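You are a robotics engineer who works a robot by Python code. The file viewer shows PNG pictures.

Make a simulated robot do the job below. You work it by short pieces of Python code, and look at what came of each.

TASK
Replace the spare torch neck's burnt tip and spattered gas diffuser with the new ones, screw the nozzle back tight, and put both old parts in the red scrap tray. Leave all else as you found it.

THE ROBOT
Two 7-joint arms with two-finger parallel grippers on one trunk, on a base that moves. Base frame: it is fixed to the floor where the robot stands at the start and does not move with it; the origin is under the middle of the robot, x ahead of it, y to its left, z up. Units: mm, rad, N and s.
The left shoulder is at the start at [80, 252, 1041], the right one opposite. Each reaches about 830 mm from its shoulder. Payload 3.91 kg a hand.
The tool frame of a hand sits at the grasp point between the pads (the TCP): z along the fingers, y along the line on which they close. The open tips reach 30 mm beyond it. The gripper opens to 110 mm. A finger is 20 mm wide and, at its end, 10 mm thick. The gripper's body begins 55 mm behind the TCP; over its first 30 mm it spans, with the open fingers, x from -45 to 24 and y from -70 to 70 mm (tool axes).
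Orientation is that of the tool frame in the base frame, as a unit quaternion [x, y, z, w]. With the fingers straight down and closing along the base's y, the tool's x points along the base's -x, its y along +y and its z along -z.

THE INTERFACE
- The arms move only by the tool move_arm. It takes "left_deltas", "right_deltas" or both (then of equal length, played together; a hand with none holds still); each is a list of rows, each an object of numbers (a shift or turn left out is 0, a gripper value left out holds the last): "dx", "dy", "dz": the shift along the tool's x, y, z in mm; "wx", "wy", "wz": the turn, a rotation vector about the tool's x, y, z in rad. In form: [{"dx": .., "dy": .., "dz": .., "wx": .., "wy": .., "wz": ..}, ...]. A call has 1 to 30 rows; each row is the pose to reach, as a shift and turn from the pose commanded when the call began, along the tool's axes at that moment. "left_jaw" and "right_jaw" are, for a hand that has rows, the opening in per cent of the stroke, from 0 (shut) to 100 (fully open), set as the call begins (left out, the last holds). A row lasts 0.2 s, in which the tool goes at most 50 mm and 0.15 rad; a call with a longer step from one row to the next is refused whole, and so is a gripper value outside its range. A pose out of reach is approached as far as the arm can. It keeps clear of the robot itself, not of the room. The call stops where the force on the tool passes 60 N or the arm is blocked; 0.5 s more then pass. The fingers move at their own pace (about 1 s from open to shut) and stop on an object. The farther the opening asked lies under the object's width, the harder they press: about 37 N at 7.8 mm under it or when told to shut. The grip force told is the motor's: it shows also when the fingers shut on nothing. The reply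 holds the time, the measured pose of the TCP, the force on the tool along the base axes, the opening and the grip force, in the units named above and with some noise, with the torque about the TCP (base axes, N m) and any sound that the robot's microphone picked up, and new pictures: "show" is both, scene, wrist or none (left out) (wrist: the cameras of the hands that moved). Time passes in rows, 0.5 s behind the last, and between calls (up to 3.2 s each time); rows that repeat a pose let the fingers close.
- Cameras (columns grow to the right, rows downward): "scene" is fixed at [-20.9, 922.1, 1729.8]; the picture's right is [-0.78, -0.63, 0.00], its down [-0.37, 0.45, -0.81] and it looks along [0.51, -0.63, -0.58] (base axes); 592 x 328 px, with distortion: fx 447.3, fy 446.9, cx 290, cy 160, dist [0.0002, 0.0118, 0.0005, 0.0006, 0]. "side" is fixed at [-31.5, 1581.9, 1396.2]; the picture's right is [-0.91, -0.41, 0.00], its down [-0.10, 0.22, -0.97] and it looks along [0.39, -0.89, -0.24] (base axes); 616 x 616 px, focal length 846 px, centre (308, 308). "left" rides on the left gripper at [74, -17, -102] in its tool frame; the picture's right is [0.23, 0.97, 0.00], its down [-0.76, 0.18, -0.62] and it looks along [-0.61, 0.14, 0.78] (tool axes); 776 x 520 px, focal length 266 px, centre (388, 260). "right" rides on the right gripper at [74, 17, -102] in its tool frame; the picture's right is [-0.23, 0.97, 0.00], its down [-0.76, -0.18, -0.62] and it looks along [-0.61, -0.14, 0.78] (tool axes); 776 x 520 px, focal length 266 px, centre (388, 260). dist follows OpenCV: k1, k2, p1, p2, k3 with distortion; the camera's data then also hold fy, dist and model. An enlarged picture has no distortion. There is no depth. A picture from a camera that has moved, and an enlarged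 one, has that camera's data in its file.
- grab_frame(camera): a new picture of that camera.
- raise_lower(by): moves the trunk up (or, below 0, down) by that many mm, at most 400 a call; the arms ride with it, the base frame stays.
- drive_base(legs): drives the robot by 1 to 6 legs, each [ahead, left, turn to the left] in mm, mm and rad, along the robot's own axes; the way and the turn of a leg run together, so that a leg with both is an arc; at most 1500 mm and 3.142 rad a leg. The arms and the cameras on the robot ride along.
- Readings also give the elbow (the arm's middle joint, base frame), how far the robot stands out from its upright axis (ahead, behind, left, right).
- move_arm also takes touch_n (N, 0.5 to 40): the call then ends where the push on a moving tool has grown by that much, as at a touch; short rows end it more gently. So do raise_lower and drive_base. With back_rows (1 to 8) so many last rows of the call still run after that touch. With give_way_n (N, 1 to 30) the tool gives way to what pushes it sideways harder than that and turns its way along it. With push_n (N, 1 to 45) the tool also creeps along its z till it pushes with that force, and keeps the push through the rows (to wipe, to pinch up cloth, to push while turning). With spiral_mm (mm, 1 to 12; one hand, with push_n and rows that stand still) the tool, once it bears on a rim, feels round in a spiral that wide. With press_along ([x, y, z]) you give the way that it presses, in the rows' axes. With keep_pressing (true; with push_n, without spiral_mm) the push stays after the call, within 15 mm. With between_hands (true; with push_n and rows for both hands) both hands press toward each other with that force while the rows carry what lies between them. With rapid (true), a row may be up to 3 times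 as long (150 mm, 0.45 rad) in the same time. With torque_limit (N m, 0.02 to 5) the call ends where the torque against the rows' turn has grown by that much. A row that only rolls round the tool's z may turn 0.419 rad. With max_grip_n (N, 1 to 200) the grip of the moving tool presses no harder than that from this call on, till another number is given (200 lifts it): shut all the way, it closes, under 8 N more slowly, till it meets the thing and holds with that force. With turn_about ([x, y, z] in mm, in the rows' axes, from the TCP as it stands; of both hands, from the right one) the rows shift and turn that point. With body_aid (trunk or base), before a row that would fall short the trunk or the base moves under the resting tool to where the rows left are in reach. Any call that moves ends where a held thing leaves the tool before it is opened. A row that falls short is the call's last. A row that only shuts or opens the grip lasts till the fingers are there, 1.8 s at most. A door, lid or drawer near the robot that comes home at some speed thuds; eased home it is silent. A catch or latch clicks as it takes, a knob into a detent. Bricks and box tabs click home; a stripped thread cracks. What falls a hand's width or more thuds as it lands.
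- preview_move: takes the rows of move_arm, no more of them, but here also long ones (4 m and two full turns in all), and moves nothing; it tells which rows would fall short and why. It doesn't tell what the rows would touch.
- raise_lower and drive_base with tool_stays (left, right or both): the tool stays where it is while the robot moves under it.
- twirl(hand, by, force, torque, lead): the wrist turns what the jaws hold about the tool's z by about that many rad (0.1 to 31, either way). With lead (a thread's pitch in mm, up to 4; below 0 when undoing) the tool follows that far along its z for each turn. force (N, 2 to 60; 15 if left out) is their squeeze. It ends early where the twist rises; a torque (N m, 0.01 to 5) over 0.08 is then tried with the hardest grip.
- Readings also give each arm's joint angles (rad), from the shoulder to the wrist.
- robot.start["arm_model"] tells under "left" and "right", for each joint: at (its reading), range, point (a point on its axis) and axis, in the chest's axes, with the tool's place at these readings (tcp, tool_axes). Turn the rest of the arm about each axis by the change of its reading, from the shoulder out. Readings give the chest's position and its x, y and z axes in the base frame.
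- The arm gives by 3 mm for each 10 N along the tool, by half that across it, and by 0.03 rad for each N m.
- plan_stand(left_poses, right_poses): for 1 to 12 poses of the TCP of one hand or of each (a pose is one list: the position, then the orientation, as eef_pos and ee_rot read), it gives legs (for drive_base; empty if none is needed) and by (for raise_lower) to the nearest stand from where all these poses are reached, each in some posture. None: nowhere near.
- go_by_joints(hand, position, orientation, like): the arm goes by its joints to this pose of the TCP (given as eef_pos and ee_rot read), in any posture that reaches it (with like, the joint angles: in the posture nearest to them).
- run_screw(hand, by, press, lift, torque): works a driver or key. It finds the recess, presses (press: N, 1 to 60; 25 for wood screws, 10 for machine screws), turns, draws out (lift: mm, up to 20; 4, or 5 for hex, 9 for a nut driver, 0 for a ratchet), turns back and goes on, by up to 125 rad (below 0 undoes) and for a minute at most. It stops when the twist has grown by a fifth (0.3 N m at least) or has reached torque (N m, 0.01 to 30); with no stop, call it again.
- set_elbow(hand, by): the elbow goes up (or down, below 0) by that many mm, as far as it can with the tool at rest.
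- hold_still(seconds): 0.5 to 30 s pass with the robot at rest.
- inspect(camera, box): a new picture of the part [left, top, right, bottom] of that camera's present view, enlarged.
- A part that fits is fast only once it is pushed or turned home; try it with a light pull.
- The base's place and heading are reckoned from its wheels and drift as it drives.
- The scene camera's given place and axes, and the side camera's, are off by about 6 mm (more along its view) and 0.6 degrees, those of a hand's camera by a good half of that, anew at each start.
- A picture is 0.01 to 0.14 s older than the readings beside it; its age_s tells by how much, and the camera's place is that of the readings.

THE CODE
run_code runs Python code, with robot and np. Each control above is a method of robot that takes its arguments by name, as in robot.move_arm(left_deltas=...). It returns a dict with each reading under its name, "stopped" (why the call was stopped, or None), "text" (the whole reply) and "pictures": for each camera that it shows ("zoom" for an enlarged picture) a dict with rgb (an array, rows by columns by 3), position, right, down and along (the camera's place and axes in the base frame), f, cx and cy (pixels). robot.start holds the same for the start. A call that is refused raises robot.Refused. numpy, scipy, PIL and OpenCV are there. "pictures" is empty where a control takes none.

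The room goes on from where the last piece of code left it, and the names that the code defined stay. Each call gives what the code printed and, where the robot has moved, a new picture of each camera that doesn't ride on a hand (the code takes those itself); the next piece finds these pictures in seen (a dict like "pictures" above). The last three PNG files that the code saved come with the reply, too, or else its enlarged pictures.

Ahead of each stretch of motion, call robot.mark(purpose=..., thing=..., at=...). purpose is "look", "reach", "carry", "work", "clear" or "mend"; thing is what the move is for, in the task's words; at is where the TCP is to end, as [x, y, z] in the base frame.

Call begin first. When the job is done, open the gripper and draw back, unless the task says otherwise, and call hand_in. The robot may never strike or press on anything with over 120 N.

Request:
begin()

```text
The code runs in /workdir/runs/start0.
clock: 0.0
left_eef_pos: [371.5, 221.2, 1113.2]
left_ee_rot: [-0.001, 1.0, -0.001, 0.0]
left_contact_force: [0.3, 0.0, 0.5]
left_torque: [0.02, 0.0, 0.02]
left_gripper_width: 110.0
left_finger_force: 0.1
left_joint angles: [2.613, 0.843, -1.229, 2.014, -0.948, 2.011, -1.772]
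left_elbow: [294.0, 481.1, 1154.2]
right_eef_pos: [413.2, -127.6, 1162.4]
right_ee_rot: [0.001, 1.0, 0.001, 0.001]
right_contact_force: [0.2, 0.1, -0.7]
right_torque: [0.0, -0.01, 0.0]
right_gripper_width: 109.9
right_finger_force: 0.0
right_joint angles: [2.7, 0.506, -1.292, 1.677, -0.981, 2.011, -1.763]
right_elbow: [337.4, -389.6, 1206.2]
trunk travel left (down, up): [-302.0, 212.0]
robot x, y, heading: [-1.5, -1.4, 0.002]
stands out: [459.0, 315.0, 554.0, 460.0]
chest position: [62.9, -0.3, 1052.3]
chest axes: [[0.834, 0.0, -0.5517], [0.0, 1.0, 0.0], [0.5517, 0.0, 0.834]]
at 0 s; pictures: scene, side
```

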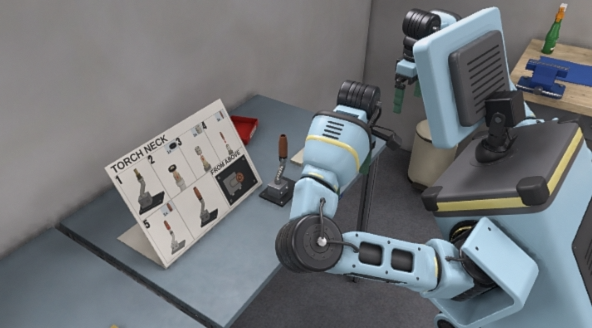

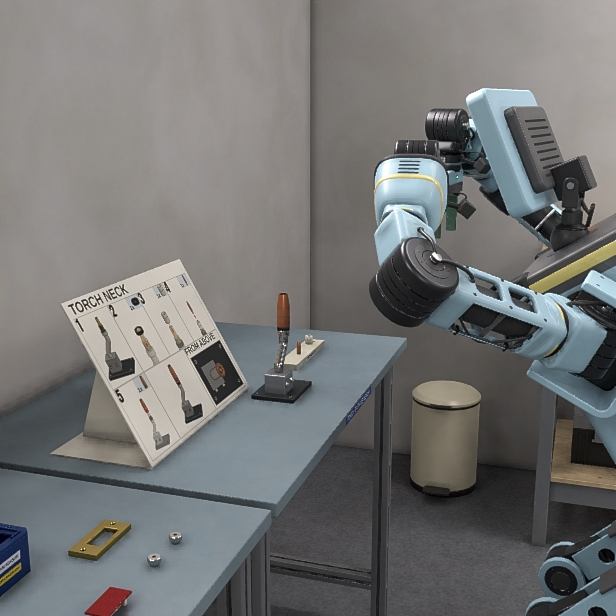

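```python
from PIL import Image
import cv2
print(robot.start.keys())
print(robot.start['arm_model'])
def sv(p,name,scale=1):
    im=Image.fromarray(np.asarray(p['rgb']).astype(np.uint8))
    if scale!=1: im=im.resize((int(im.width*scale),int(im.height*scale)),Image.LANCZOS)
    im.save(name)
def zoom(cam,box,name=None):
    r=robot.inspect(camera=cam,box=box)
    p=r['pictures']['zoom']
    if name: sv(p,name)
    return p
z1=zoom('side',[50,250,260,480],'a.png')
z2=zoom('scene',[95,90,275,275],'b.png')
z3=zoom('side',[235,280,345,410],'c.png')
print({k:v for k,v in z3.items() if k!='rgb'}, z3['rgb'].shape)
```

```text
dict_keys(['stopped', 'text', 'clock', 'left_eef_pos', 'left_ee_rot', 'left_contact_force', 'left_torque', 'left_gripper_width', 'left_finger_force', 'left_joint angles', 'left_elbow', 'right_eef_pos', 'right_ee_rot', 'right_contact_force', 'right_torque', 'right_gripper_width', 'right_finger_force', 'right_joint angles', 'right_elbow', 'trunk travel left (down, up)', 'robot x, y, heading', 'stands out', 'chest position', 'chest axes', 'pictures', 'arm_model'])
{'left': {'at': [2.61328, 0.84369, -1.22941, 2.01411, -0.94702, 2.00992, -1.77168], 'range': [[-1.15192, 2.96706], [-0.40143, 2.56563], [-2.56563, 2.56563], [0.03491, 2.51327], [-2.86234, 2.86234], [-2.00713, 2.00713], [-3.00197, 3.00197]], 'point': [[20.0, 182.0, 0.0], [20.0, 252.0, 0.0], [53.5, 326.6, 57.3], [133.5, 481.9, 214.3], [135.1, 406.9, 284.7], [117.5, 221.8, 379.8], [147.8, 221.7, 333.9]], 'axis': [[0.0, -1.0, 0.0], [-0.8637, 0.0, 0.5041], [-0.335, -0.7471, -0.574], [0.9399, -0.2225, -0.2589], [0.0844, 0.8862, -0.4555], [0.8176, 0.1998, 0.5401], [-0.5514, 0.0015, 0.8342]], 'slides': [False, False, False, False, False, False, False], 'tcp': [222.2, 221.5, 221.3], 'tool_axes': [[-0.8342,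 -0.0002, -0.5514], [0.0007, 1.0, -0.0014], [0.5514, -0.0015, -0.8342]]}, 'right': {'at': [2.70072, 0.50545, -1.29172, 1.67796, -0.98122, 2.00992, -1.76208], 'range': [[-1.15192, 2.96706], [-0.40143, 2.56563], [-2.56563, 2.56563], [0.03491, 2.51327], [-2.86234, 2.86234], [-2.00713, 2.00713], [-3.00197, 3.00197]], 'point': [[20.0, -182.0, 0.0], [20.0, -252.0, 0.0], [57.3, -300.3, 79.0], [142.7, -387.9, 279.5], [144.8, -312.4, 349.2], [126.0, -126.9, 443.3], [156.3, -126.8, 397.4]], 'axis': [[0.0, -1.0, 0.0], [0.9044, 0.0, -0.4267], [0.3733, -0.4842, 0.7913], [-0.9263, -0.2411, 0.2895], [-0.0902, 0.888, 0.4509], [-0.8191, 0.1914, -0.5408], [0.5511, 0.0009, -0.8345]], 'slides': [False, False, False, False, False, False, False], 'tcp': [230.7, -126.7, 284.8], 'tool_axes': [[-0.8345, 0.0012, -0.5511], [0.0006, 1.0, 0.0014], [0.5511, 0.0009, -0.8345]]}}
{'position': array([ -31.5, 1581.9, 1396.2]), 'right': array([-0.9143, -0.4051,  0.    ]), 'down': array([-0.0973,  0.2195, -0.9708]), 'along': array([ 0.3933, -0.8875, -0.2401]), 'f': 4009.8, 'cx': 393.3, 'cy': 132.7, 'age_s': 0.115} (616, 616, 3)
at 0 s; pictures: a.png, b.png, c.png
```

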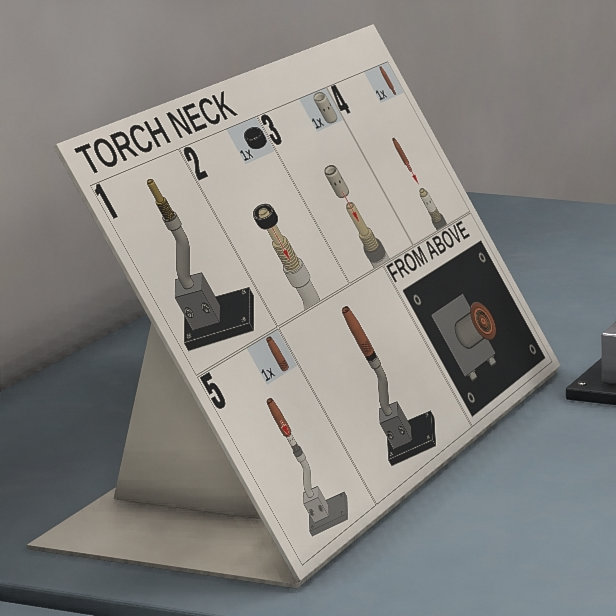

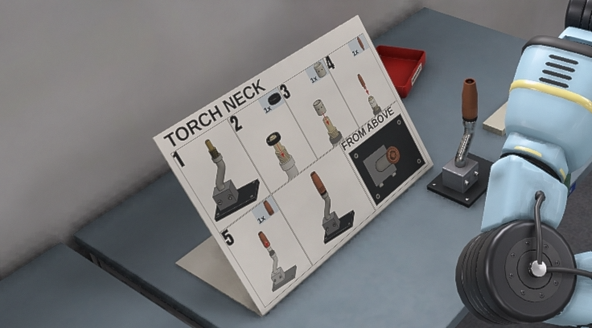

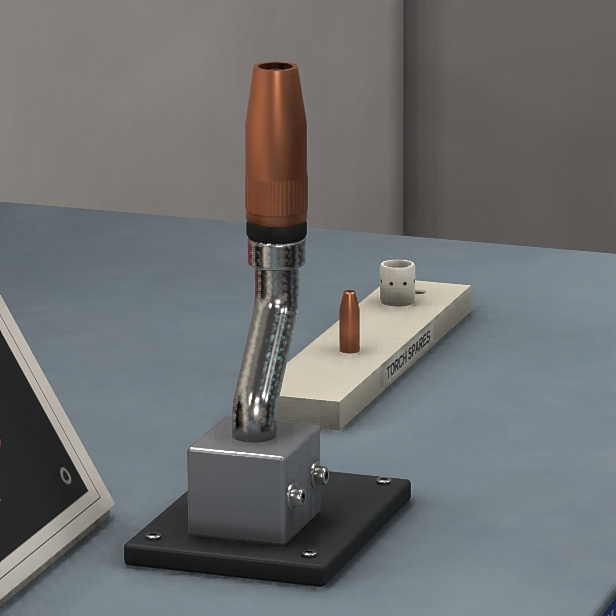

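```python
z=zoom('side',[100,270,205,385],'a.png')
L0=robot.grab_frame(camera='left')['pictures']['left']; sv(L0,'b.png',1.5)
R0=robot.grab_frame(camera='right')['pictures']['right']; sv(R0,'c.png',1.5)
for p in (L0,R0): print({k:v for k,v in p.items() if k!='rgb'})
```

```text
{'position': array([ 296.9,  205.1, 1216. ]), 'right': array([-0.2286,  0.9735, -0.0014]), 'down': array([0.7617, 0.1798, 0.6226]), 'along': array([ 0.6063,  0.1412, -0.7826]), 'f': 266.4, 'cx': 388.0, 'cy': 260.0, 'age_s': 0.044}
{'position': array([ 339.7, -109.5, 1264.4]), 'right': array([ 0.2284,  0.9736, -0.0015]), 'down': array([ 0.7632, -0.1781,  0.6213]), 'along': array([ 0.6045, -0.1431, -0.7837]), 'f': 266.4, 'cx': 388.0, 'cy': 260.0, 'age_s': 0.018}
at 0 s; pictures: a.png, b.png, c.png
```

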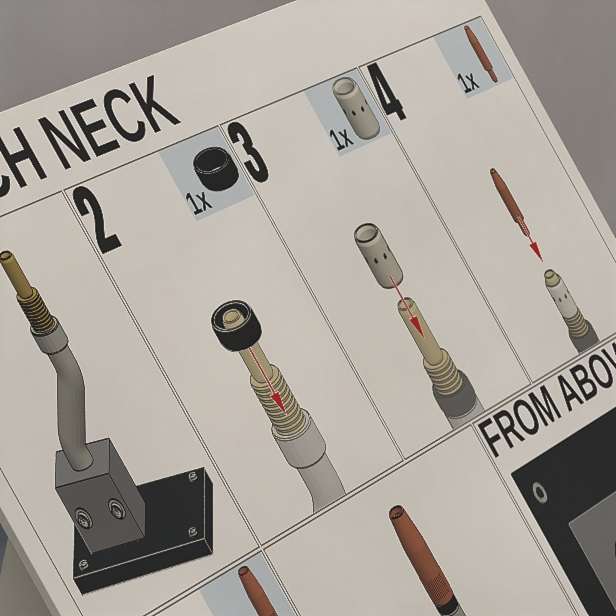

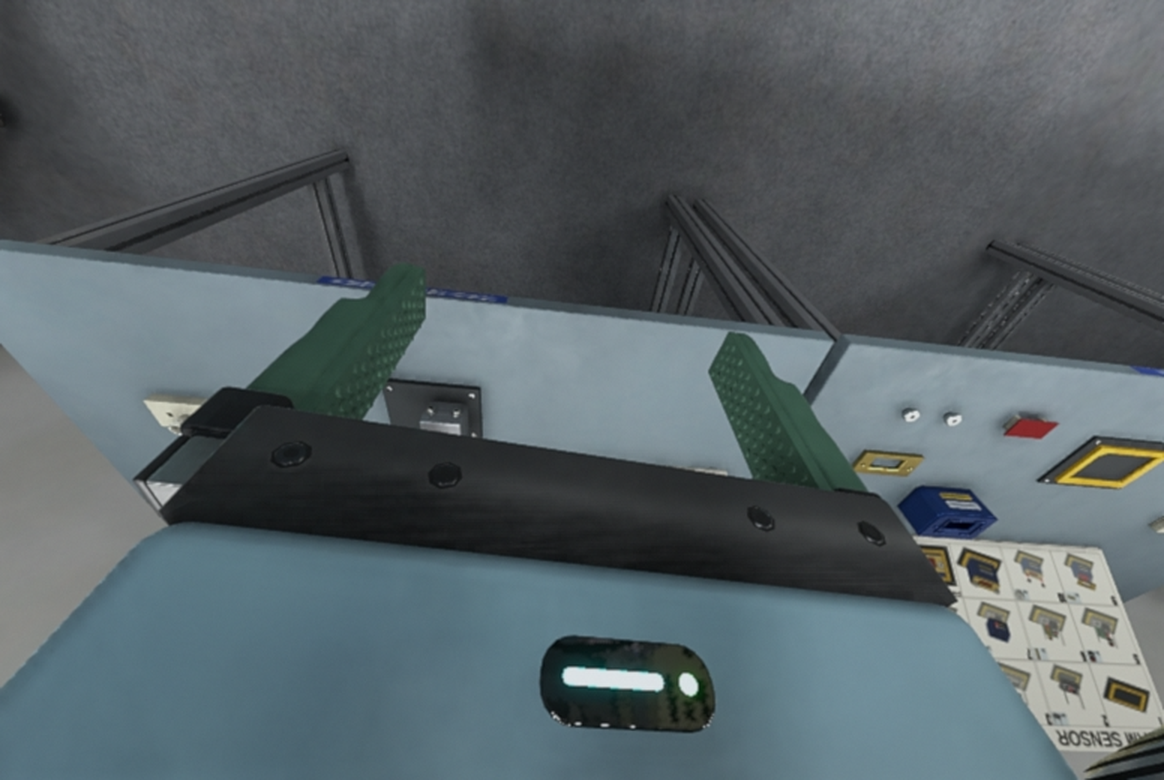

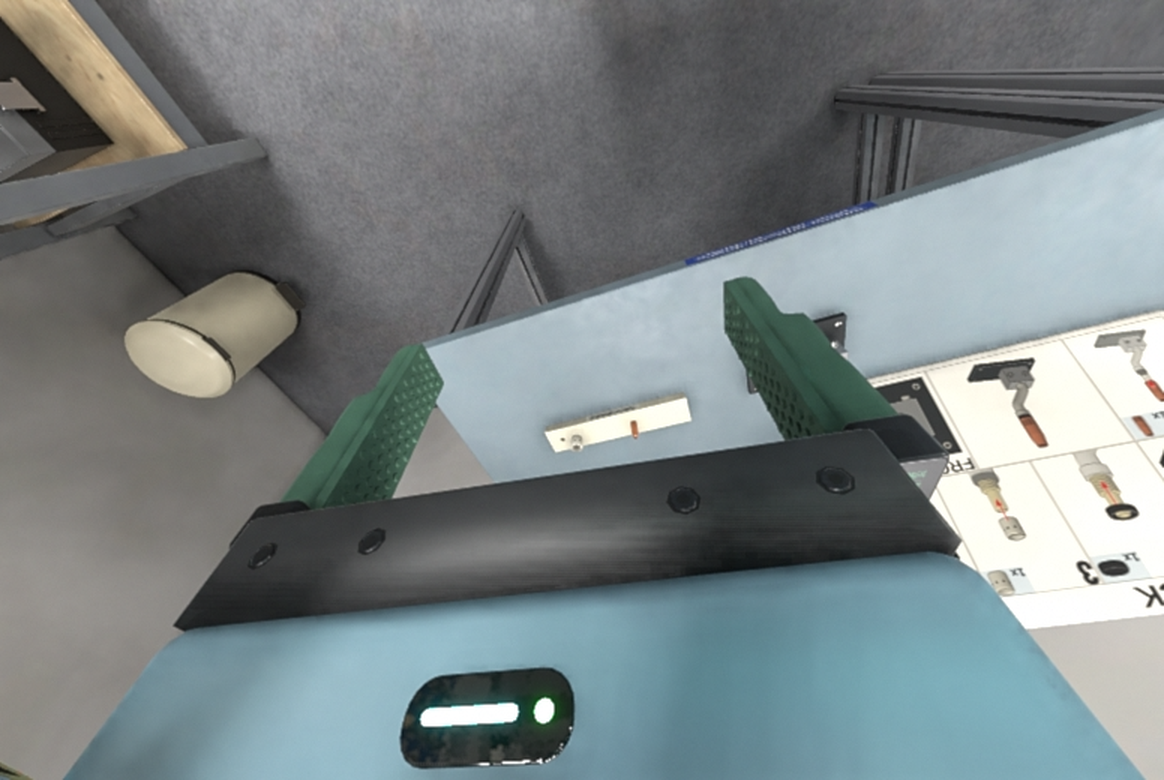

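```python
zR=zoom('right',[355,245,475,325],'a.png')
zS=zoom('scene',[222,112,322,212],'b.png')
zD=zoom('side',[265,315,335,385],'c.png')
for p in (zR,zS,zD): print({k:v for k,v in p.items() if k!='rgb'},p['rgb'].shape)
```

```text
{'position': array([ 339.7, -109.5, 1264.4]), 'right': array([ 0.2284,  0.9736, -0.0015]), 'down': array([ 0.7632, -0.1781,  0.6213]), 'along': array([ 0.6045, -0.1431, -0.7837]), 'f': 1723.0, 'cx': 213.4, 'cy': 98.3, 'age_s': 0.018} (520, 776, 3)
{'position': array([ -20.9,  922.1, 1729.8]), 'right': array([-0.7787, -0.6274,  0.    ]), 'down': array([-0.3662,  0.4545, -0.812 ]), 'along': array([ 0.5094, -0.6323, -0.5837]), 'f': 1466.5, 'cx': 355.1, 'cy': 157.5, 'age_s': 0.048} (328, 592, 3)
{'position': array([ -31.5, 1581.9, 1396.2]), 'right': array([-0.9143, -0.4051,  0.    ]), 'down': array([-0.0973,  0.2195, -0.9708]), 'along': array([ 0.3933, -0.8875, -0.2401]), 'f': 7446.8, 'cx': 378.4, 'cy': -61.6, 'age_s': 0.115} (616, 616, 3)
at 0 s; pictures: a.png, b.png, c.png
```

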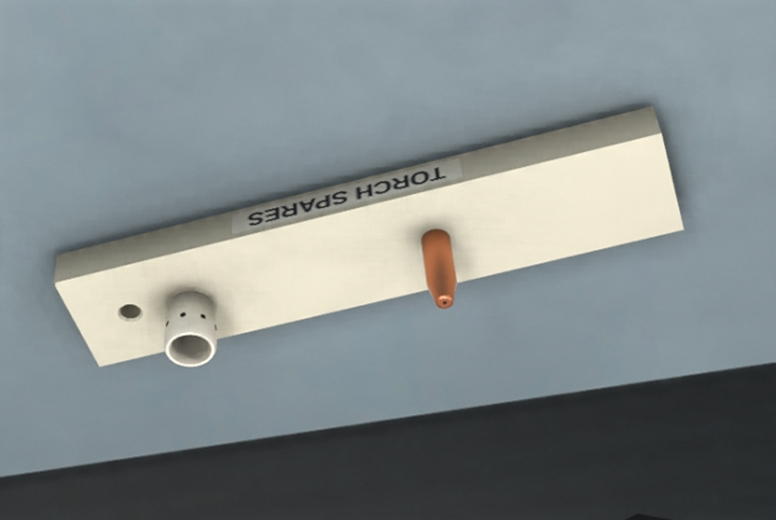

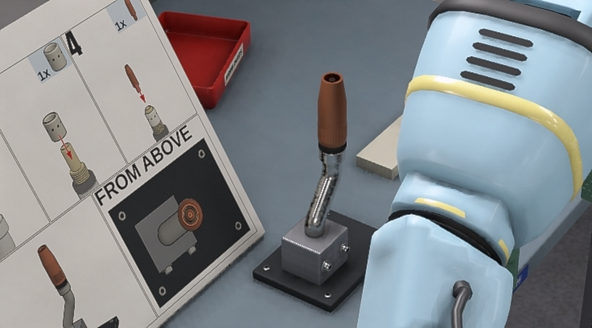

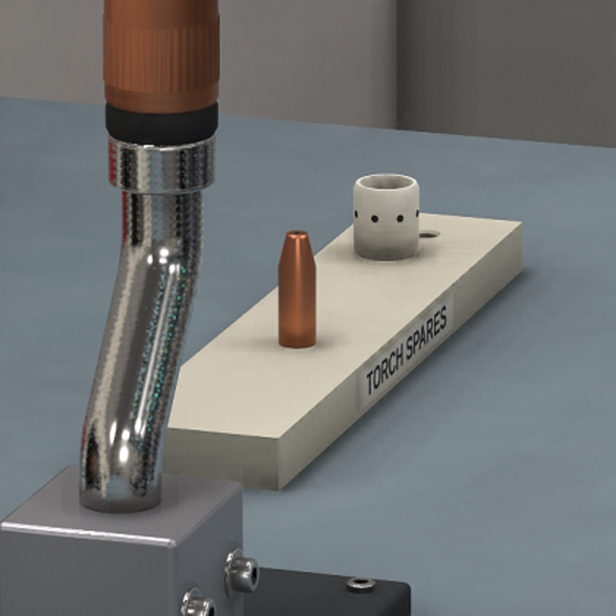

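```python
from scipy.spatial.transform import Rotation as Rot
np.set_printoptions(precision=2,suppress=True,linewidth=150)
def ray(p,u,v):
    d=np.array(p['along'])+np.array(p['right'])*(u-p['cx'])/p['f']+np.array(p['down'])*(v-p['cy'])/p['f']
    return np.array(p['position'],float),d/np.linalg.norm(d)
def tri(*obs):
    A=np.zeros((3,3));b=np.zeros(3);rs=[ray(*o) for o in obs]
    for o,d in rs:
        M=np.eye(3)-np.outer(d,d);A+=M;b+=M@o
    x=np.linalg.solve(A,b)
    return x,np.array([np.linalg.norm(np.cross(x-o,d)) for o,d in rs])
def proj(p,X):
    d=np.array(X,float)-np.array(p['position']);z=d@np.array(p['along'])
    return np.array([p['cx']+p['f']*(d@np.array(p['right']))/z,p['cy']+p['f']*(d@np.array(p['down']))/z])
def onz(p,u,v,z):
    o,d=ray(p,u,v);return o+d*(z-o[2])/d[2]
print('tip top',tri((zR,444,301),(zD,297,234)))
print('tip base',tri((zR,436,240),(zD,297,342)))
print('diff top',tri((zR,191,349),(zD,386,182)))
print('diff base',tri((zR,190,306),(zD,386,252)))
print('hole',tri((zR,130,312),(zD,428,235)))
print('block corner near top',tri((zR,662,132),(zD,279,438)))
print('block corner near bot',tri((zR,654,106),(zD,279,490)))
print('block corner far top',tri((zR,55,283),(zD,522,222)))
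print('nozzle top',tri((zS,332,77),(z3,276,66)))
print('nozzle bottom',tri((zS,333,145),(z3,276,220)))
print('plate corner',tri((zS,333,304),(z3,323,571)))
print('plate corner L',tri((zS,252,272),(z3,125,547)))
zL=zoom('left',[245,235,345,305],'a.png')
zR2=zoom('right',[480,195,600,285],'b.png')
zT=zoom('scene',[215,100,275,160],'c.png')
```

```text
tip top (array([ 753.1 , -129.24,  853.56]), array([3.91, 3.91]))
tip base (array([ 753.18, -128.99,  823.88]), array([3.92, 3.92]))
diff top (array([ 767.51, -219.65,  842.74]), array([3.91, 3.91]))
diff base (array([ 767.48, -220.18,  822.19]), array([3.47, 3.47]))
hole (array([ 764.85, -242.02,  822.01]), array([4.08, 4.08]))
block corner near top (array([721.73, -49.31, 824.48]), array([3.68, 3.68]))
block corner near bot (array([721.8 , -49.21, 810.69]), array([3.7, 3.7]))
block corner far top (array([ 745.68, -264.5 ,  821.65]), array([3.6, 3.6]))
nozzle top (array([ 701.63,   56.56, 1008.48]), array([1.75, 1.75]))
nozzle bottom (array([696.23,  65.07, 941.11]), array([0.2, 0.2]))
plate corner (array([650.83, 119.59, 805.58]), array([1.59, 1.59]))
plate corner L (array([737.5 , 136.75, 809.87]), array([2.39, 2.39]))
at 0 s; pictures: a.png, b.png, c.png
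```

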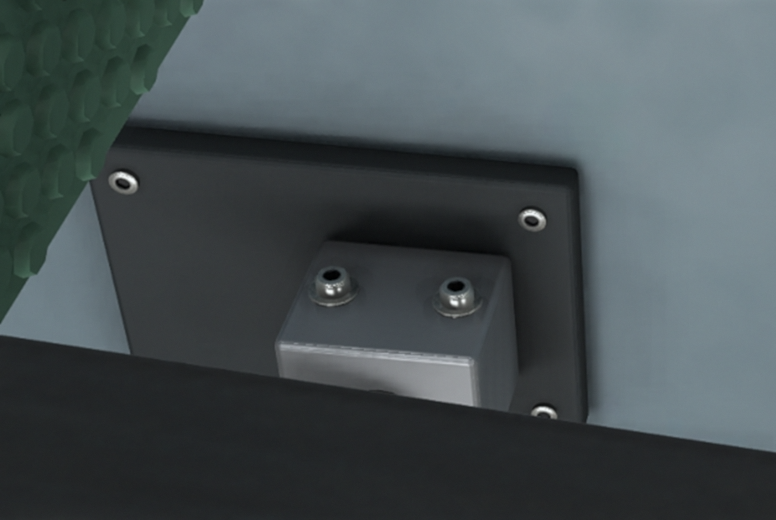

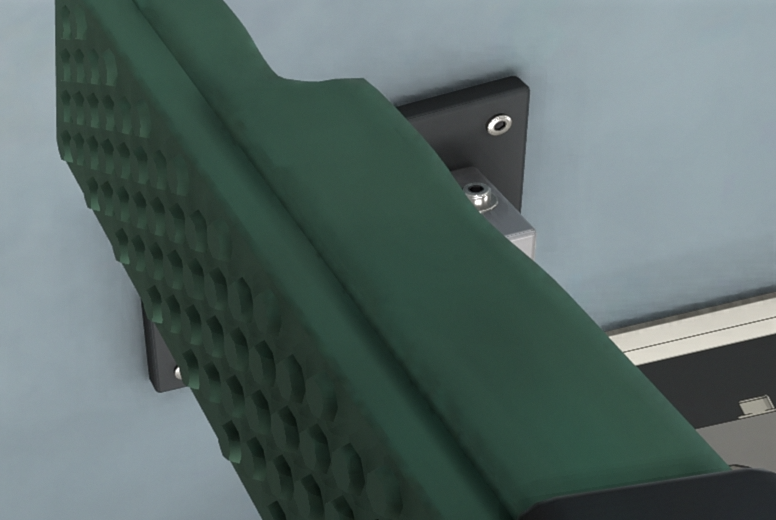

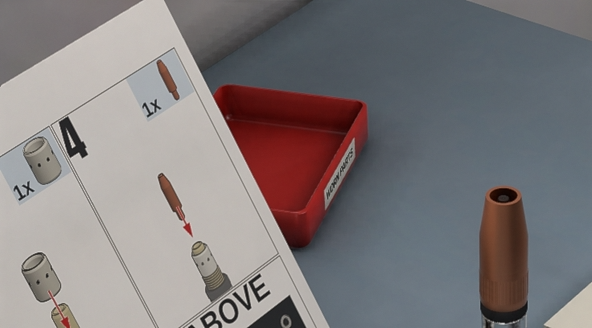

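```python
print('screw near-left (plate)',tri((zL,532,219),(zR2,500,124)), tri((zL,532,219),(zR2,500,124),(z3,309,553),(zS,327,295)))
print('cap screw',tri((zL,456,287),(zR2,476,189)), tri((zL,456,287),(zR2,476,189),(z3,301,495),(zS,329,266)))
print('screw far', tri((zL,123,182),(z3,384,481)))
print('screw back left', tri((zL,544,415),(z3,153,536),(zS,267,267)))
for z in (800,810):
    print(z,'tray', onz(zT,303,246,z), onz(zT,308,213,z+25),onz(zT,367,103,z+25),onz(zT,220,86,z+25))
S0=robot.start['pictures']['scene'];D0=robot.start['pictures']['side']
print(S0.keys())
print('sheet',tri((S0,220,98),(D0,178,259)),tri((S0,104,166),(D0,61,304)),tri((S0,263,183),(D0,248,386)),tri((S0,166,267),(D0,152,467)))
print('table corner',tri((R0,283,230),(D0,406,338)))
print([onz(R0,*uv,806) for uv in [(283,230),(500,157),(770,76)]])
print([onz(L0,*uv,806) for uv in [(0,166),(563,229),(770,250)]])
```

```text
screw near-left (plate) (array([646.03, 142.27, 825.81]), array([3.18, 3.18])) (array([645.63, 140.42, 826.37]), array([3.47, 3.7 , 5.47, 7.  ]))
cap screw (array([656.18, 127.98, 844.34]), array([2.95, 2.95])) (array([655.46, 125.85, 845.88]), array([3.88, 3.13, 5.4 , 7.72]))
screw far (array([657.69,  38.59, 819.61]), array([0.95, 0.95]))
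screw back left (array([716.5 , 145.04, 824.3 ]), array([4.44, 4.68, 8.28]))
800 tray [978.11 -57.55 800.  ] [976.36 -62.7  825.  ] [1043.89 -196.79  825.  ] [1144.68 -147.16  825.  ]
810 tray [967.37 -47.02 810.  ] [965.34 -51.82 835.  ] [1032.13 -184.42  835.  ] [1131.8  -135.34  835.  ]
dict_keys(['position', 'right', 'down', 'along', 'f', 'cx', 'cy', 'fy', 'dist', 'model', 'age_s', 'rgb'])
sheet (array([ 933.61,   84.88, 1068.59]), array([1.63, 1.63])) (array([ 884.09,  519.82, 1074.4 ]), array([5.02, 5.02])) (array([774.15,  77.64, 804.92]), array([0.1, 0.1])) (array([728.45, 508.52, 809.88]), array([3.79, 3.79]))
table corner (array([ 566.94, -376.17,  815.62]), array([1.65, 1.65]))
[array([ 569.97, -381.82,  806.  ]), array([521.1 ,  40.42, 806.  ]), array([492.46, 409.65, 806.  ])]
[array([ 571.73, -344.21,  806.  ]), array([472.93, 569.02, 806.  ]), array([423.71, 981.68, 806.  ])]
at 0 s; pictures: none, as the robot has not moved
```

```python
qd=[0,1,0,0]
def qyaw(a,tilt=0):
    # tool down, yawed by a about base z; tilt>0 swings the fingers outward (ahead)
    return (Rot.from_euler('z',a)*Rot.from_euler('y',-tilt)*Rot.from_quat(qd)).as_quat()
P=lambda p,q: [float(x) for x in p]+[float(x) for x in q]
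lp=[P([700,60,990],qd),P([700,60,1100],qd)]
rp=[P([700,60,990],qd),P([700,60,1080],qd),P([753,-129,855],qd),P([767,-220,850],qd)]
r=robot.plan_stand(left_poses=lp,right_poses=rp);print(r['text'] if r else r)
for t in (0,0.3,0.6):
    r=robot.plan_stand(left_poses=lp,right_poses=rp+[P([1030,-115,860],qyaw(0,t))]);print(t,r['text'] if r else r)
z=zoom('side',[400,330,616,616],'a.png')
```

```text
legs: [[225.0, 75.0, 0.0]]
by: 100.0
0 legs: [[375.0, -75.0, 0.0], [0.0, 0.0, 0.262]]
by: 0.0
0.3 legs: [[375.0, 75.0, 0.0]]
by: 0.0
0.6 legs: [[375.0, 75.0, 0.0]]
by: 0.0
at 0 s; pictures: scene, side, a.png
```

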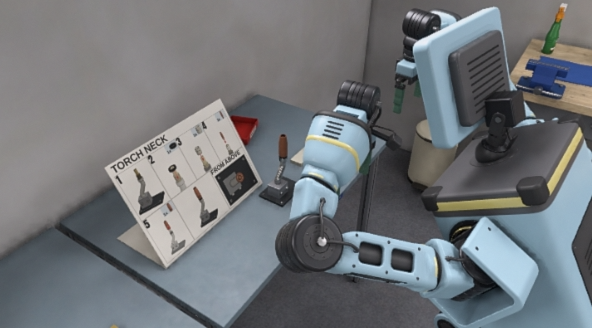

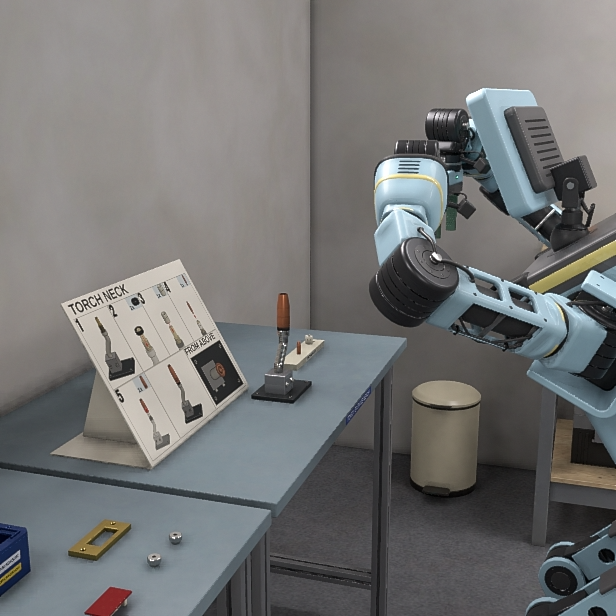

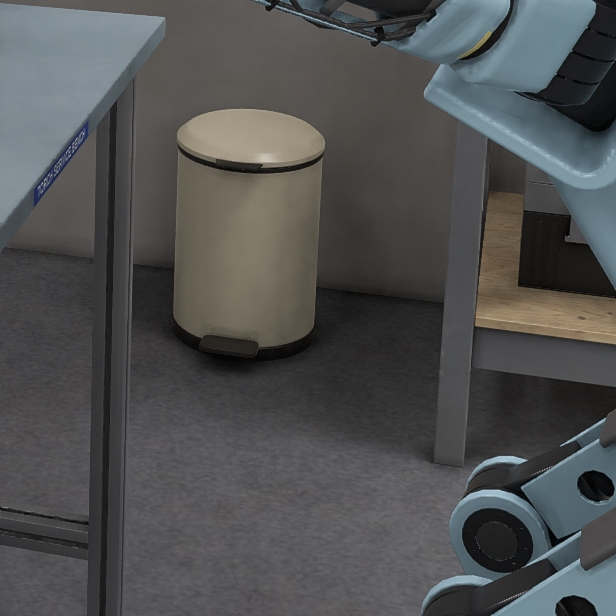

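```python
from scipy.optimize import least_squares
AM=robot.start['arm_model']
def fk_chest(hand,q):
    m=AM[hand];Rm=np.eye(3);t=np.zeros(3);pts=[]
    for i in range(7):
        a=np.array(m['axis'][i]);a=a/np.linalg.norm(a);p=np.array(m['point'][i])
        pts.append(Rm@p+t)
        Ri=Rot.from_rotvec(a*(q[i]-m['at'][i])).as_matrix()
        t=Rm@(p-Ri@p)+t;Rm=Rm@Ri
    return Rm@np.array(m['tcp'])+t, Rm@np.array(m['tool_axes']).T, np.array(pts)
def fk(hand,q,cp,ca):
    p,Rm,pts=fk_chest(hand,q);C=np.array(ca).T
    return cp+C@p, C@Rm, cp+pts@C.T
cp0=np.array(robot.start['chest position']);ca0=np.array(robot.start['chest axes'])
print(fk('left',AM['left']['at'],cp0,ca0))
def ik(hand,pos,quat,cp,ca,q0=None):
    m=AM[hand];lo,hi=np.array(m['range']).T
    q0=np.clip(np.array(m['at'] if q0 is None else q0),lo+1e-3,hi-1e-3);Rt=Rot.from_quat(quat).as_matrix()
    def f(q):
        p,Rm,_=fk(hand,q,cp,ca)
        mid=(q-(lo+hi)/2)/((hi-lo)/2)
        return np.r_[p-pos,200*Rot.from_matrix(Rm@Rt.T).as_rotvec(),1.0*mid**5,0.2*(q-q0)]
    s=least_squares(f,q0,bounds=(lo,hi));e=f(s.x)
    return s.x,np.linalg.norm(e[:6]),min((s.x-lo).min(),(hi-s.x).min()),fk(hand,s.x,cp,ca)[2][3]
for dx,dy in ((225,40),(280,40),(330,40)):
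    print('stand',dx,dy)
    for h,p,q in [('left',[700,60,990],qd),('left',[700,60,1090],qd),('right',[700,60,990],qd),('right',[700,60,1060],qd),('right',[767,-220,850],qd),('right',[1030,-115,850],qyaw(0,0.3)),('right',[1030,-115,850],qyaw(0,0.6))]:
        s=ik(h,np.array(p),q,cp0+[dx,dy,0],ca0);print(h,p,s[0],round(s[1],1),round(s[2],2),s[3])
for y in (100,150,200):
    o,d=ray(D0,528,370);print(o+d*(y-o[1])/d[1]);o,d=ray(D0,540,575);print(o+d*(y-o[1])/d[1])
```

```text
(array([ 370.31,  221.2 , 1114.28]), array([[-1., -0., -0.],
       [-0.,  1., -0.],
       [ 0., -0., -1.]]), array([[  79.58,  181.7 , 1041.27],
       [  79.58,  251.7 , 1041.27],
       [ 139.13,  326.3 , 1070.57],
       [ 292.47,  481.6 , 1157.37],
       [ 332.64,  406.6 , 1215.21],
       [ 370.43,  221.5 , 1304.23],
       [ 370.38,  221.4 , 1249.23]]))
stand 225 40
left [700, 60, 990] [ 2.52  0.28 -1.61  1.65 -1.22  1.61 -1.77] 0.0 0.4 [ 611.41  354.86 1157.54]
left [700, 60, 1090] [ 2.68  0.23 -1.55  1.46 -1.07  1.76 -1.86] 0.0 0.25 [ 590.13  339.4  1208.12]
right [700, 60, 990] [ 2.52  0.16 -1.61  1.55 -1.21  1.6  -1.76] 0.0 0.4 [ 616.14 -236.32 1159.53]
right [700, 60, 1060] [ 2.63  0.13 -1.56  1.43 -1.11  1.71 -1.81] 0.0 0.3 [ 600.74 -227.07 1195.25]
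right [767, -220, 850] [ 2.25  0.83 -1.71  1.72 -1.52  1.5  -2.26] 0.0 0.51 [ 549.85 -438.33 1061.05]
right [1030, -115, 850] [ 2.12 -0.05 -1.43  0.19 -1.8   1.19 -2.89] 25.1 0.12 [ 635.17 -164.48 1033.71]
right [1030, -115, 850] [ 2.14  0.15 -1.72  0.64 -1.79  0.96 -2.54] 0.0 0.46 [ 638.06 -231.31 1033.08]
stand 280 40
left [700, 60, 990] [ 2.52  0.31 -1.55  1.85 -1.2   1.6  -1.6 ] 0.0 0.4 [ 663.38  365.81 1159.04]
left [700, 60, 1090] [ 2.68  0.28 -1.47  1.66 -1.04  1.76 -1.68] 0.0 0.25 [ 641.88  354.66 1208.58]
right [700, 60, 990] [ 2.52  0.19 -1.55  1.75 -1.2   1.59 -1.58] 0.0 0.41 [ 669.34 -246.56 1161.73]
right [700, 60, 1060] [ 2.63  0.17 -1.49  1.63 -1.09  1.7  -1.64] 0.0 0.31 [ 653.92 -240.52 1196.85]
right [767, -220, 850] [ 2.25  0.94 -1.7   1.96 -1.53  1.5  -2.13] 0.0 0.5 [ 578.77 -463.84 1059.29]
right [1030, -115, 850] [ 2.17  0.18 -1.65  0.7  -1.66  1.27 -2.6 ] 0.0 0.41 [ 692.44 -241.28 1042.61]
right [1030, -115, 850] [ 2.18  0.37 -1.73  1.13 -1.96  1.03 -2.22] 0.0 0.77 [ 681.03 -303.42 1043.32]
stand 330 40
left [700, 60, 990] [ 2.52  0.32 -1.49  2.   -1.17  1.6  -1.44] 0.0 0.41 [ 712.31  367.85 1160.47]
left [700, 60, 1090] [ 2.68  0.29 -1.38  1.82 -0.99  1.75 -1.52] 0.0 0.26 [ 690.26  360.31 1209.09]
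right [700, 60, 990] [ 2.53  0.2  -1.5   1.9  -1.18  1.59 -1.42] 0.0 0.42 [ 718.54 -247.63 1163.46]
right [700, 60, 1060] [ 2.63  0.18 -1.42  1.78 -1.06  1.69 -1.48] 0.0 0.31 [ 702.91 -244.22 1198.04]
right [767, -220, 850] [ 2.25  1.03 -1.69  2.15 -1.55  1.51 -2.02] 0.0 0.36 [ 605.53 -482.5  1056.72]
right [1030, -115, 850] [ 2.19  0.37 -1.67  1.13 -1.72  1.29 -2.35] 0.0 0.66 [ 730.7  -304.28 1049.04]
right [1030, -115, 850] [ 2.18  0.49 -1.72  1.43 -2.06  1.12 -2.05] 0.0 0.78 [ 717.4  -342.18 1045.31]
[193.75 100.   924.01]
[146.98 100.   524.87]
[186.15 150.   939.94]
[140.96 150.   554.27]
[178.55 200.   955.87]
[134.94 200.   583.67]
at 0 s; pictures: none, as the robot has not moved
```

```python
robot.mark(purpose='reach',thing='nozzle',at=[671,251,1113])
r=robot.drive_base(legs=[[300,30,0]])
print(r['text'])
st=r
L1=robot.grab_frame(camera='left')['pictures']['left']; sv(L1,'a.png',1.5)
R1=robot.grab_frame(camera='right')['pictures']['right']; sv(R1,'b.png',1.5)
```

```text
clock: 2.4
left_eef_pos: [677.2, 256.4, 1112.8]
left_ee_rot: [-0.004, 1.0, 0.0, 0.0]
left_contact_force: [-0.5, -0.4, 0.2]
left_torque: [0.04, 0.0, 0.0]
left_gripper_width: 110.0
left_finger_force: 0.0
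left_joint angles: [2.613, 0.843, -1.229, 2.014, -0.948, 2.011, -1.772]
left_elbow: [594.9, 518.2, 1156.9]
right_eef_pos: [721.4, -92.0, 1161.6]
right_ee_rot: [-0.003, 1.0, -0.001, -0.001]
right_contact_force: [0.1, -0.4, 0.4]
right_torque: [0.04, -0.01, 0.01]
right_gripper_width: 109.9
right_finger_force: 0.1
right_joint angles: [2.7, 0.506, -1.292, 1.677, -0.981, 2.011, -1.763]
right_elbow: [645.6, -351.5, 1205.5]
trunk travel left (down, up): [-302.0, 212.0]
robot x, y, heading: [311.2, 35.9, 0.015]
stands out: [459.0, 315.0, 554.0, 460.0]
chest position: [369.6, 32.0, 1051.9]
chest axes: [[0.8337, 0.0055, -0.5522], [-0.0067, 1.0, -0.0001], [0.5522, 0.0037, 0.8337]]
at 2 s; pictures: scene, side, a.png, b.png
```

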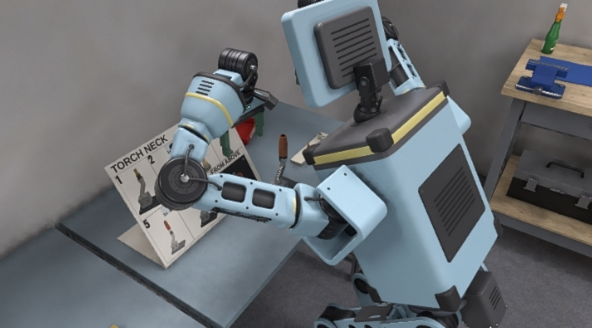

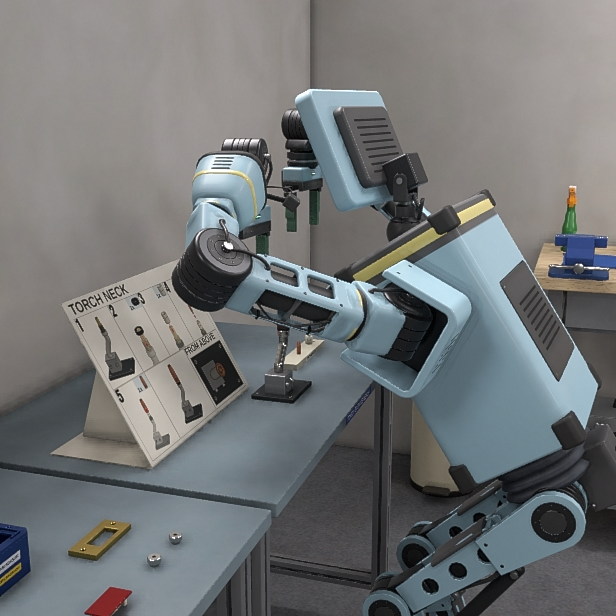

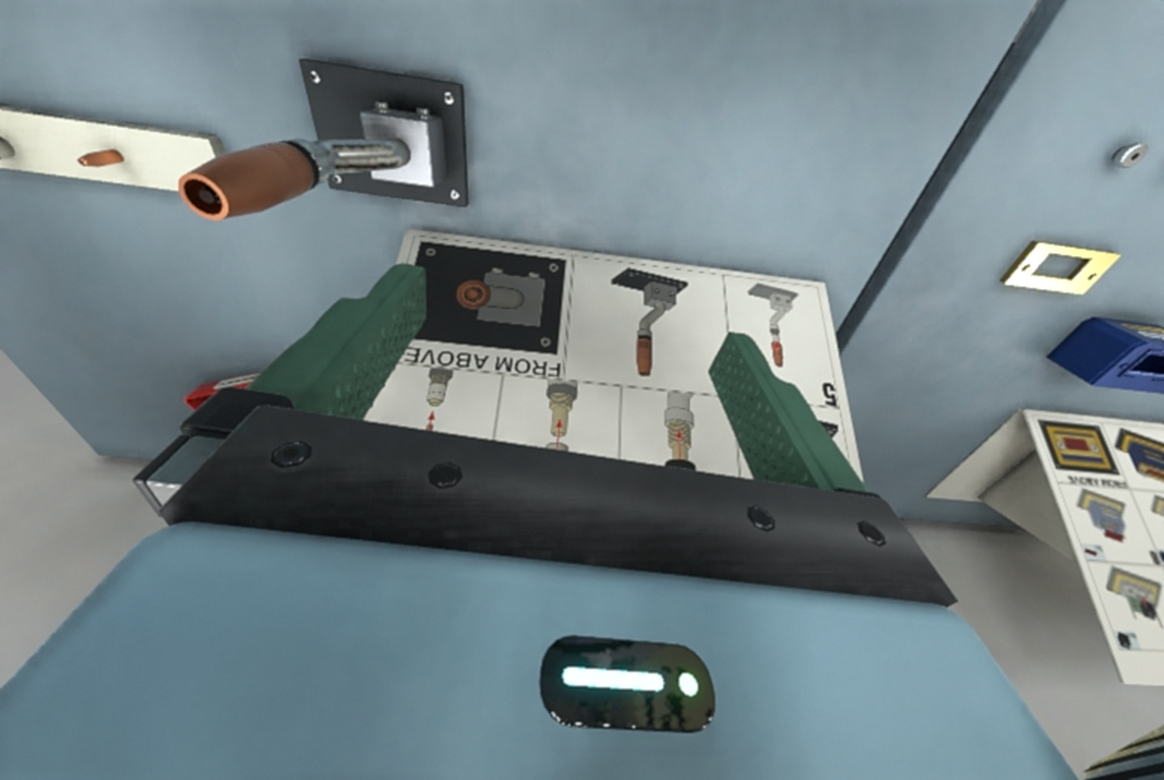

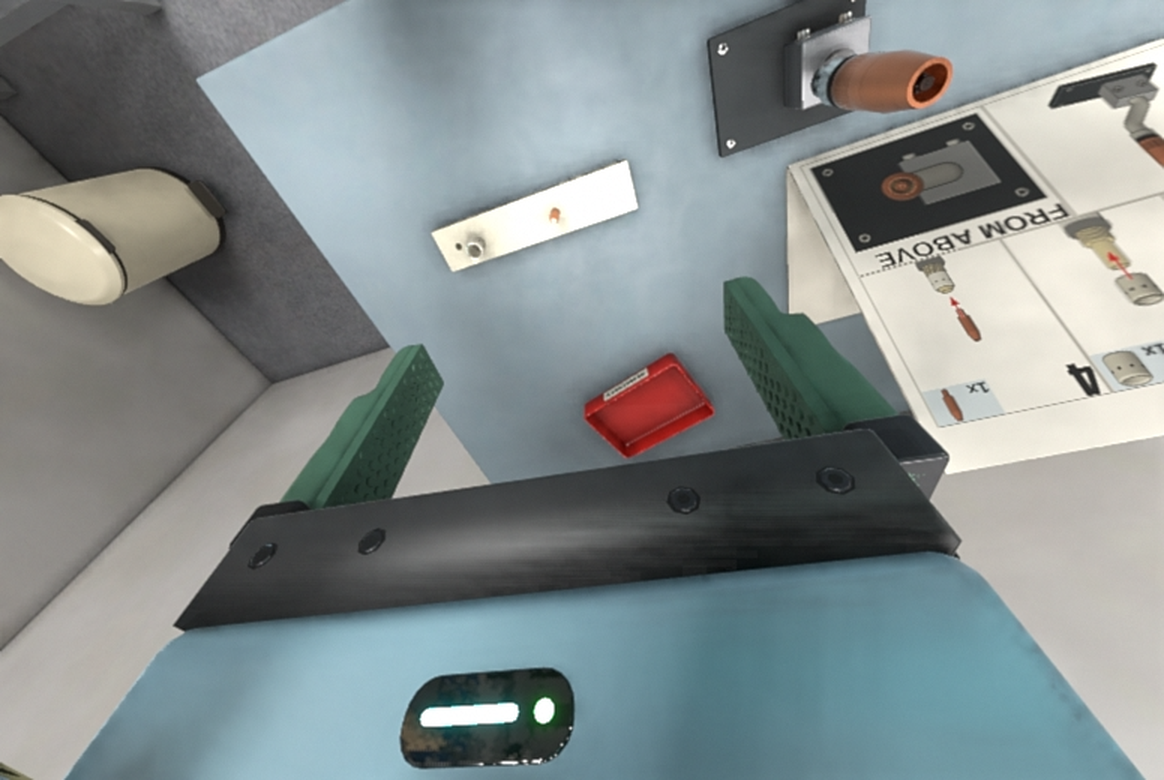

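```python
aL=zoom('left',[105,30,325,170],'a.png')
aR=zoom('right',[460,0,650,120],'b.png')
bR=zoom('right',[275,90,440,195],'c.png')
```

```text
at 2 s; pictures: a.png, b.png, c.png
```

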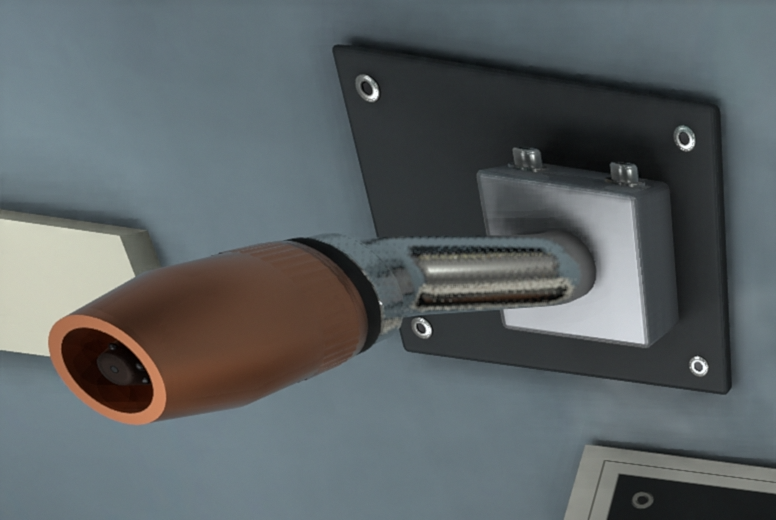

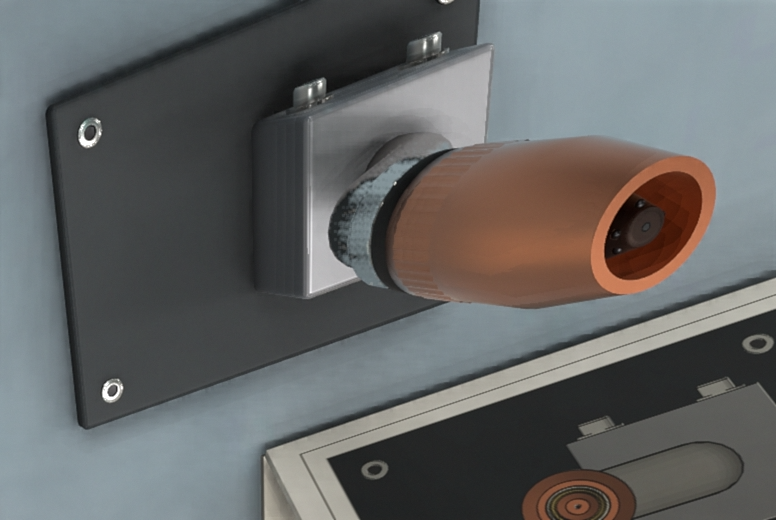

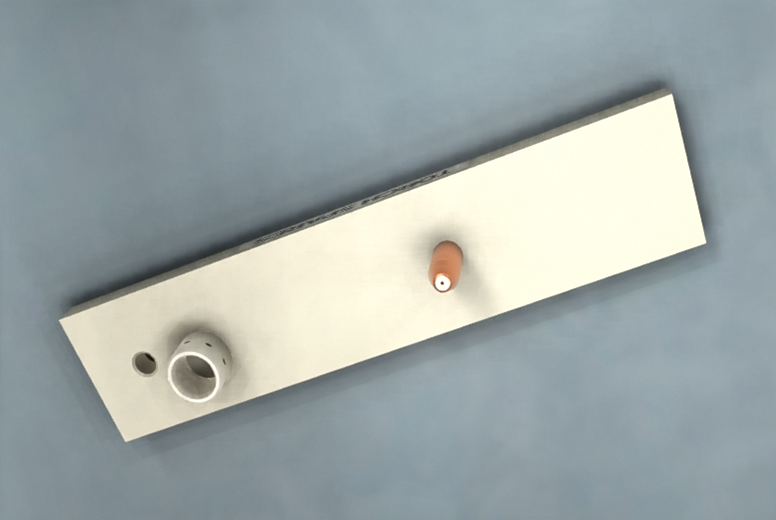

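```python
print('nozzle rim',tri((aL,107,369),(aR,653,225)))
print('old tip top',tri((aL,115,370),(aR,646,227)))
print('screw nr',tri((aL,367,88),(aR,90,132)))
print('screw fr',tri((aL,422,327),(aR,112,390)))
print('block top corner',tri((aL,479,175),(aR,310,116)),tri((aL,504,325),(aR,306,296)),tri((aL,634,196),(aR,492,45)))
print('new tip',tri((bR,442,283),(zR,444,301)))
print('new diff',tri((bR,195,376),(zR,191,349)))
print('hole',tri((bR,145,363),(zR,130,312)))
print('corner',tri((bR,672,94),(zR,662,132)),tri((bR,706,243),(zR,683,229)),tri((bR,126,442),(zR,101,366)))
fL1=zoom('left',[225,165,315,255],'a.png')
fL2=zoom('left',[455,210,545,300],'b.png')
fR=zoom('right',[230,170,560,300],'c.png')
```

```text
nozzle rim (array([ 685.86,   85.55, 1022.62]), array([1.87, 1.87]))
old tip top (array([ 686.3 ,   85.62, 1020.9 ]), array([1.76, 1.76]))
screw nr (array([655.31,  41.92, 829.  ]), array([2.48, 2.48]))
screw fr (array([725.81,  48.84, 827.7 ]), array([2.64, 2.64]))
block top corner (array([664.65,  90.9 , 866.5 ]), array([2.28, 2.28])) (array([706.89,  94.47, 865.75]), array([2.65, 2.65])) (array([659.82, 137.02, 865.75]), array([2.9, 2.9]))
new tip (array([ 749.98, -127.62,  861.81]), array([1., 1.]))
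new diff (array([ 762.62, -216.05,  852.33]), array([1.39, 1.39]))
hole (array([ 760.41, -238.04,  831.74]), array([1.42, 1.42]))
corner (array([720.45, -48.82, 831.42]), array([0.72, 0.72])) (array([764.59, -44.85, 832.22]), array([0.88, 0.88])) (array([ 784.91, -255.77,  831.88]), array([1.16, 1.16]))
at 2 s; pictures: a.png, b.png, c.png
```

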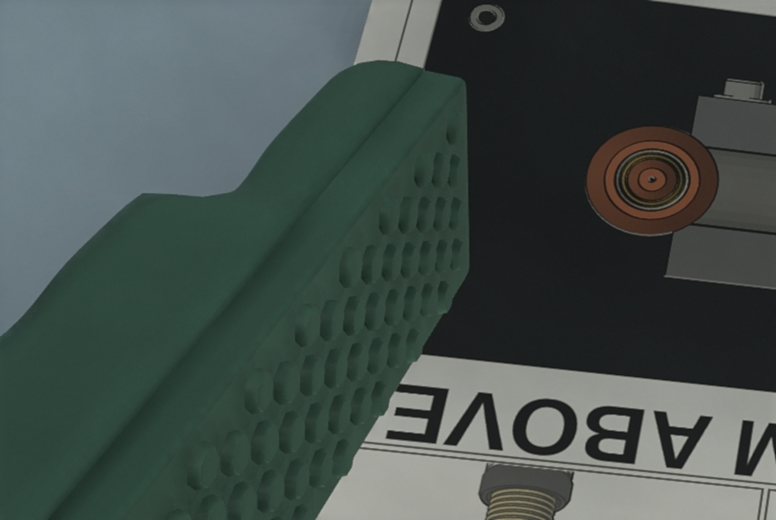

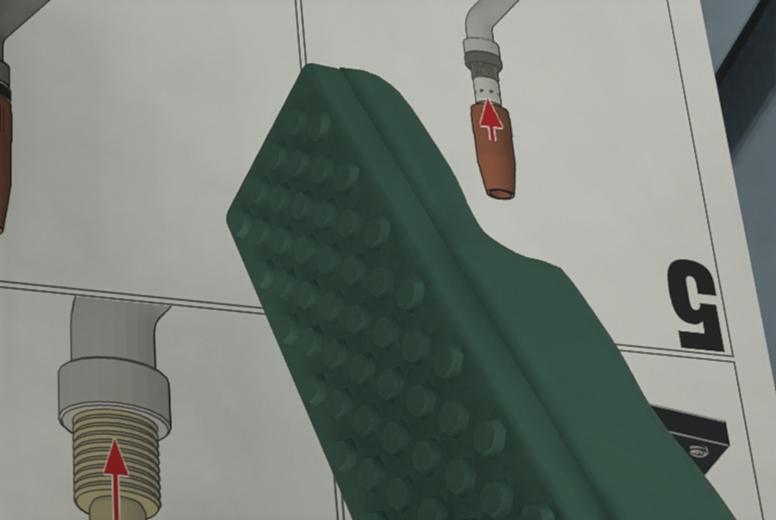

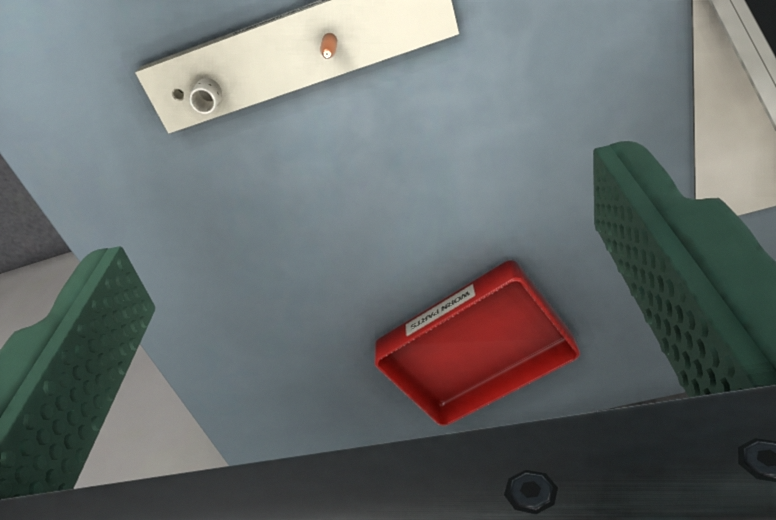

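```python
fR1=zoom('right',[230,215,320,305],'a.png')
fR2=zoom('right',[465,170,555,260],'b.png')
rs=robot.grab_frame(camera='left')
print(rs.keys())
def pose(r,h): return np.array(r[h+'_eef_pos'],float),Rot.from_quat(r[h+'_ee_rot']).as_matrix()
def intool(p,r,h):
    t,Rm=pose(r,h)
    return dict(p,position=Rm.T@(np.array(p['position'])-t),right=Rm.T@np.array(p['right']),down=Rm.T@np.array(p['down']),along=Rm.T@np.array(p['along']))
for p,h in ((fL1,'left'),(fR1,'right')):
    q=intool(p,st,h);print({k:np.round(v,4).tolist() for k,v in q.items() if k!='rgb'})
q1=intool(fL1,st,'left');q2=intool(fL2,st,'left')
for q,uv in ((q1,(466,78)),(q1,(469,268)),(q2,(305,63)),(q2,(226,218))): print(onz(q,*uv,30))
```

```text
dict_keys(['stopped', 'text', 'taken', 'pictures'])
{'position': [75.4264, -15.4971, -103.3], 'right': [0.2254, 0.9742, 0.0007], 'down': [-0.7617, 0.1768, -0.6232], 'along': [-0.6073, 0.1399, 0.782], 'f': 1539.5, 'cx': 1069.8, 'cy': 548.9, 'age_s': 0.015}
{'position': [74.5036, 16.8428, -101.8845], 'right': [-0.2285, 0.9735, -0.0034], 'down': [-0.7611, -0.1809, -0.623], 'along': [-0.607, -0.1399, 0.7824], 'f': 1539.5, 'cx': 1040.9, 'cy': 260.0, 'age_s': 0.022}
[ 11.99 -56.11  30.  ]
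[ -7.39 -56.07  30.  ]
[12.42 56.36 30.  ]
[-6.97 56.63 30.  ]
at 2 s; pictures: a.png, b.png
```

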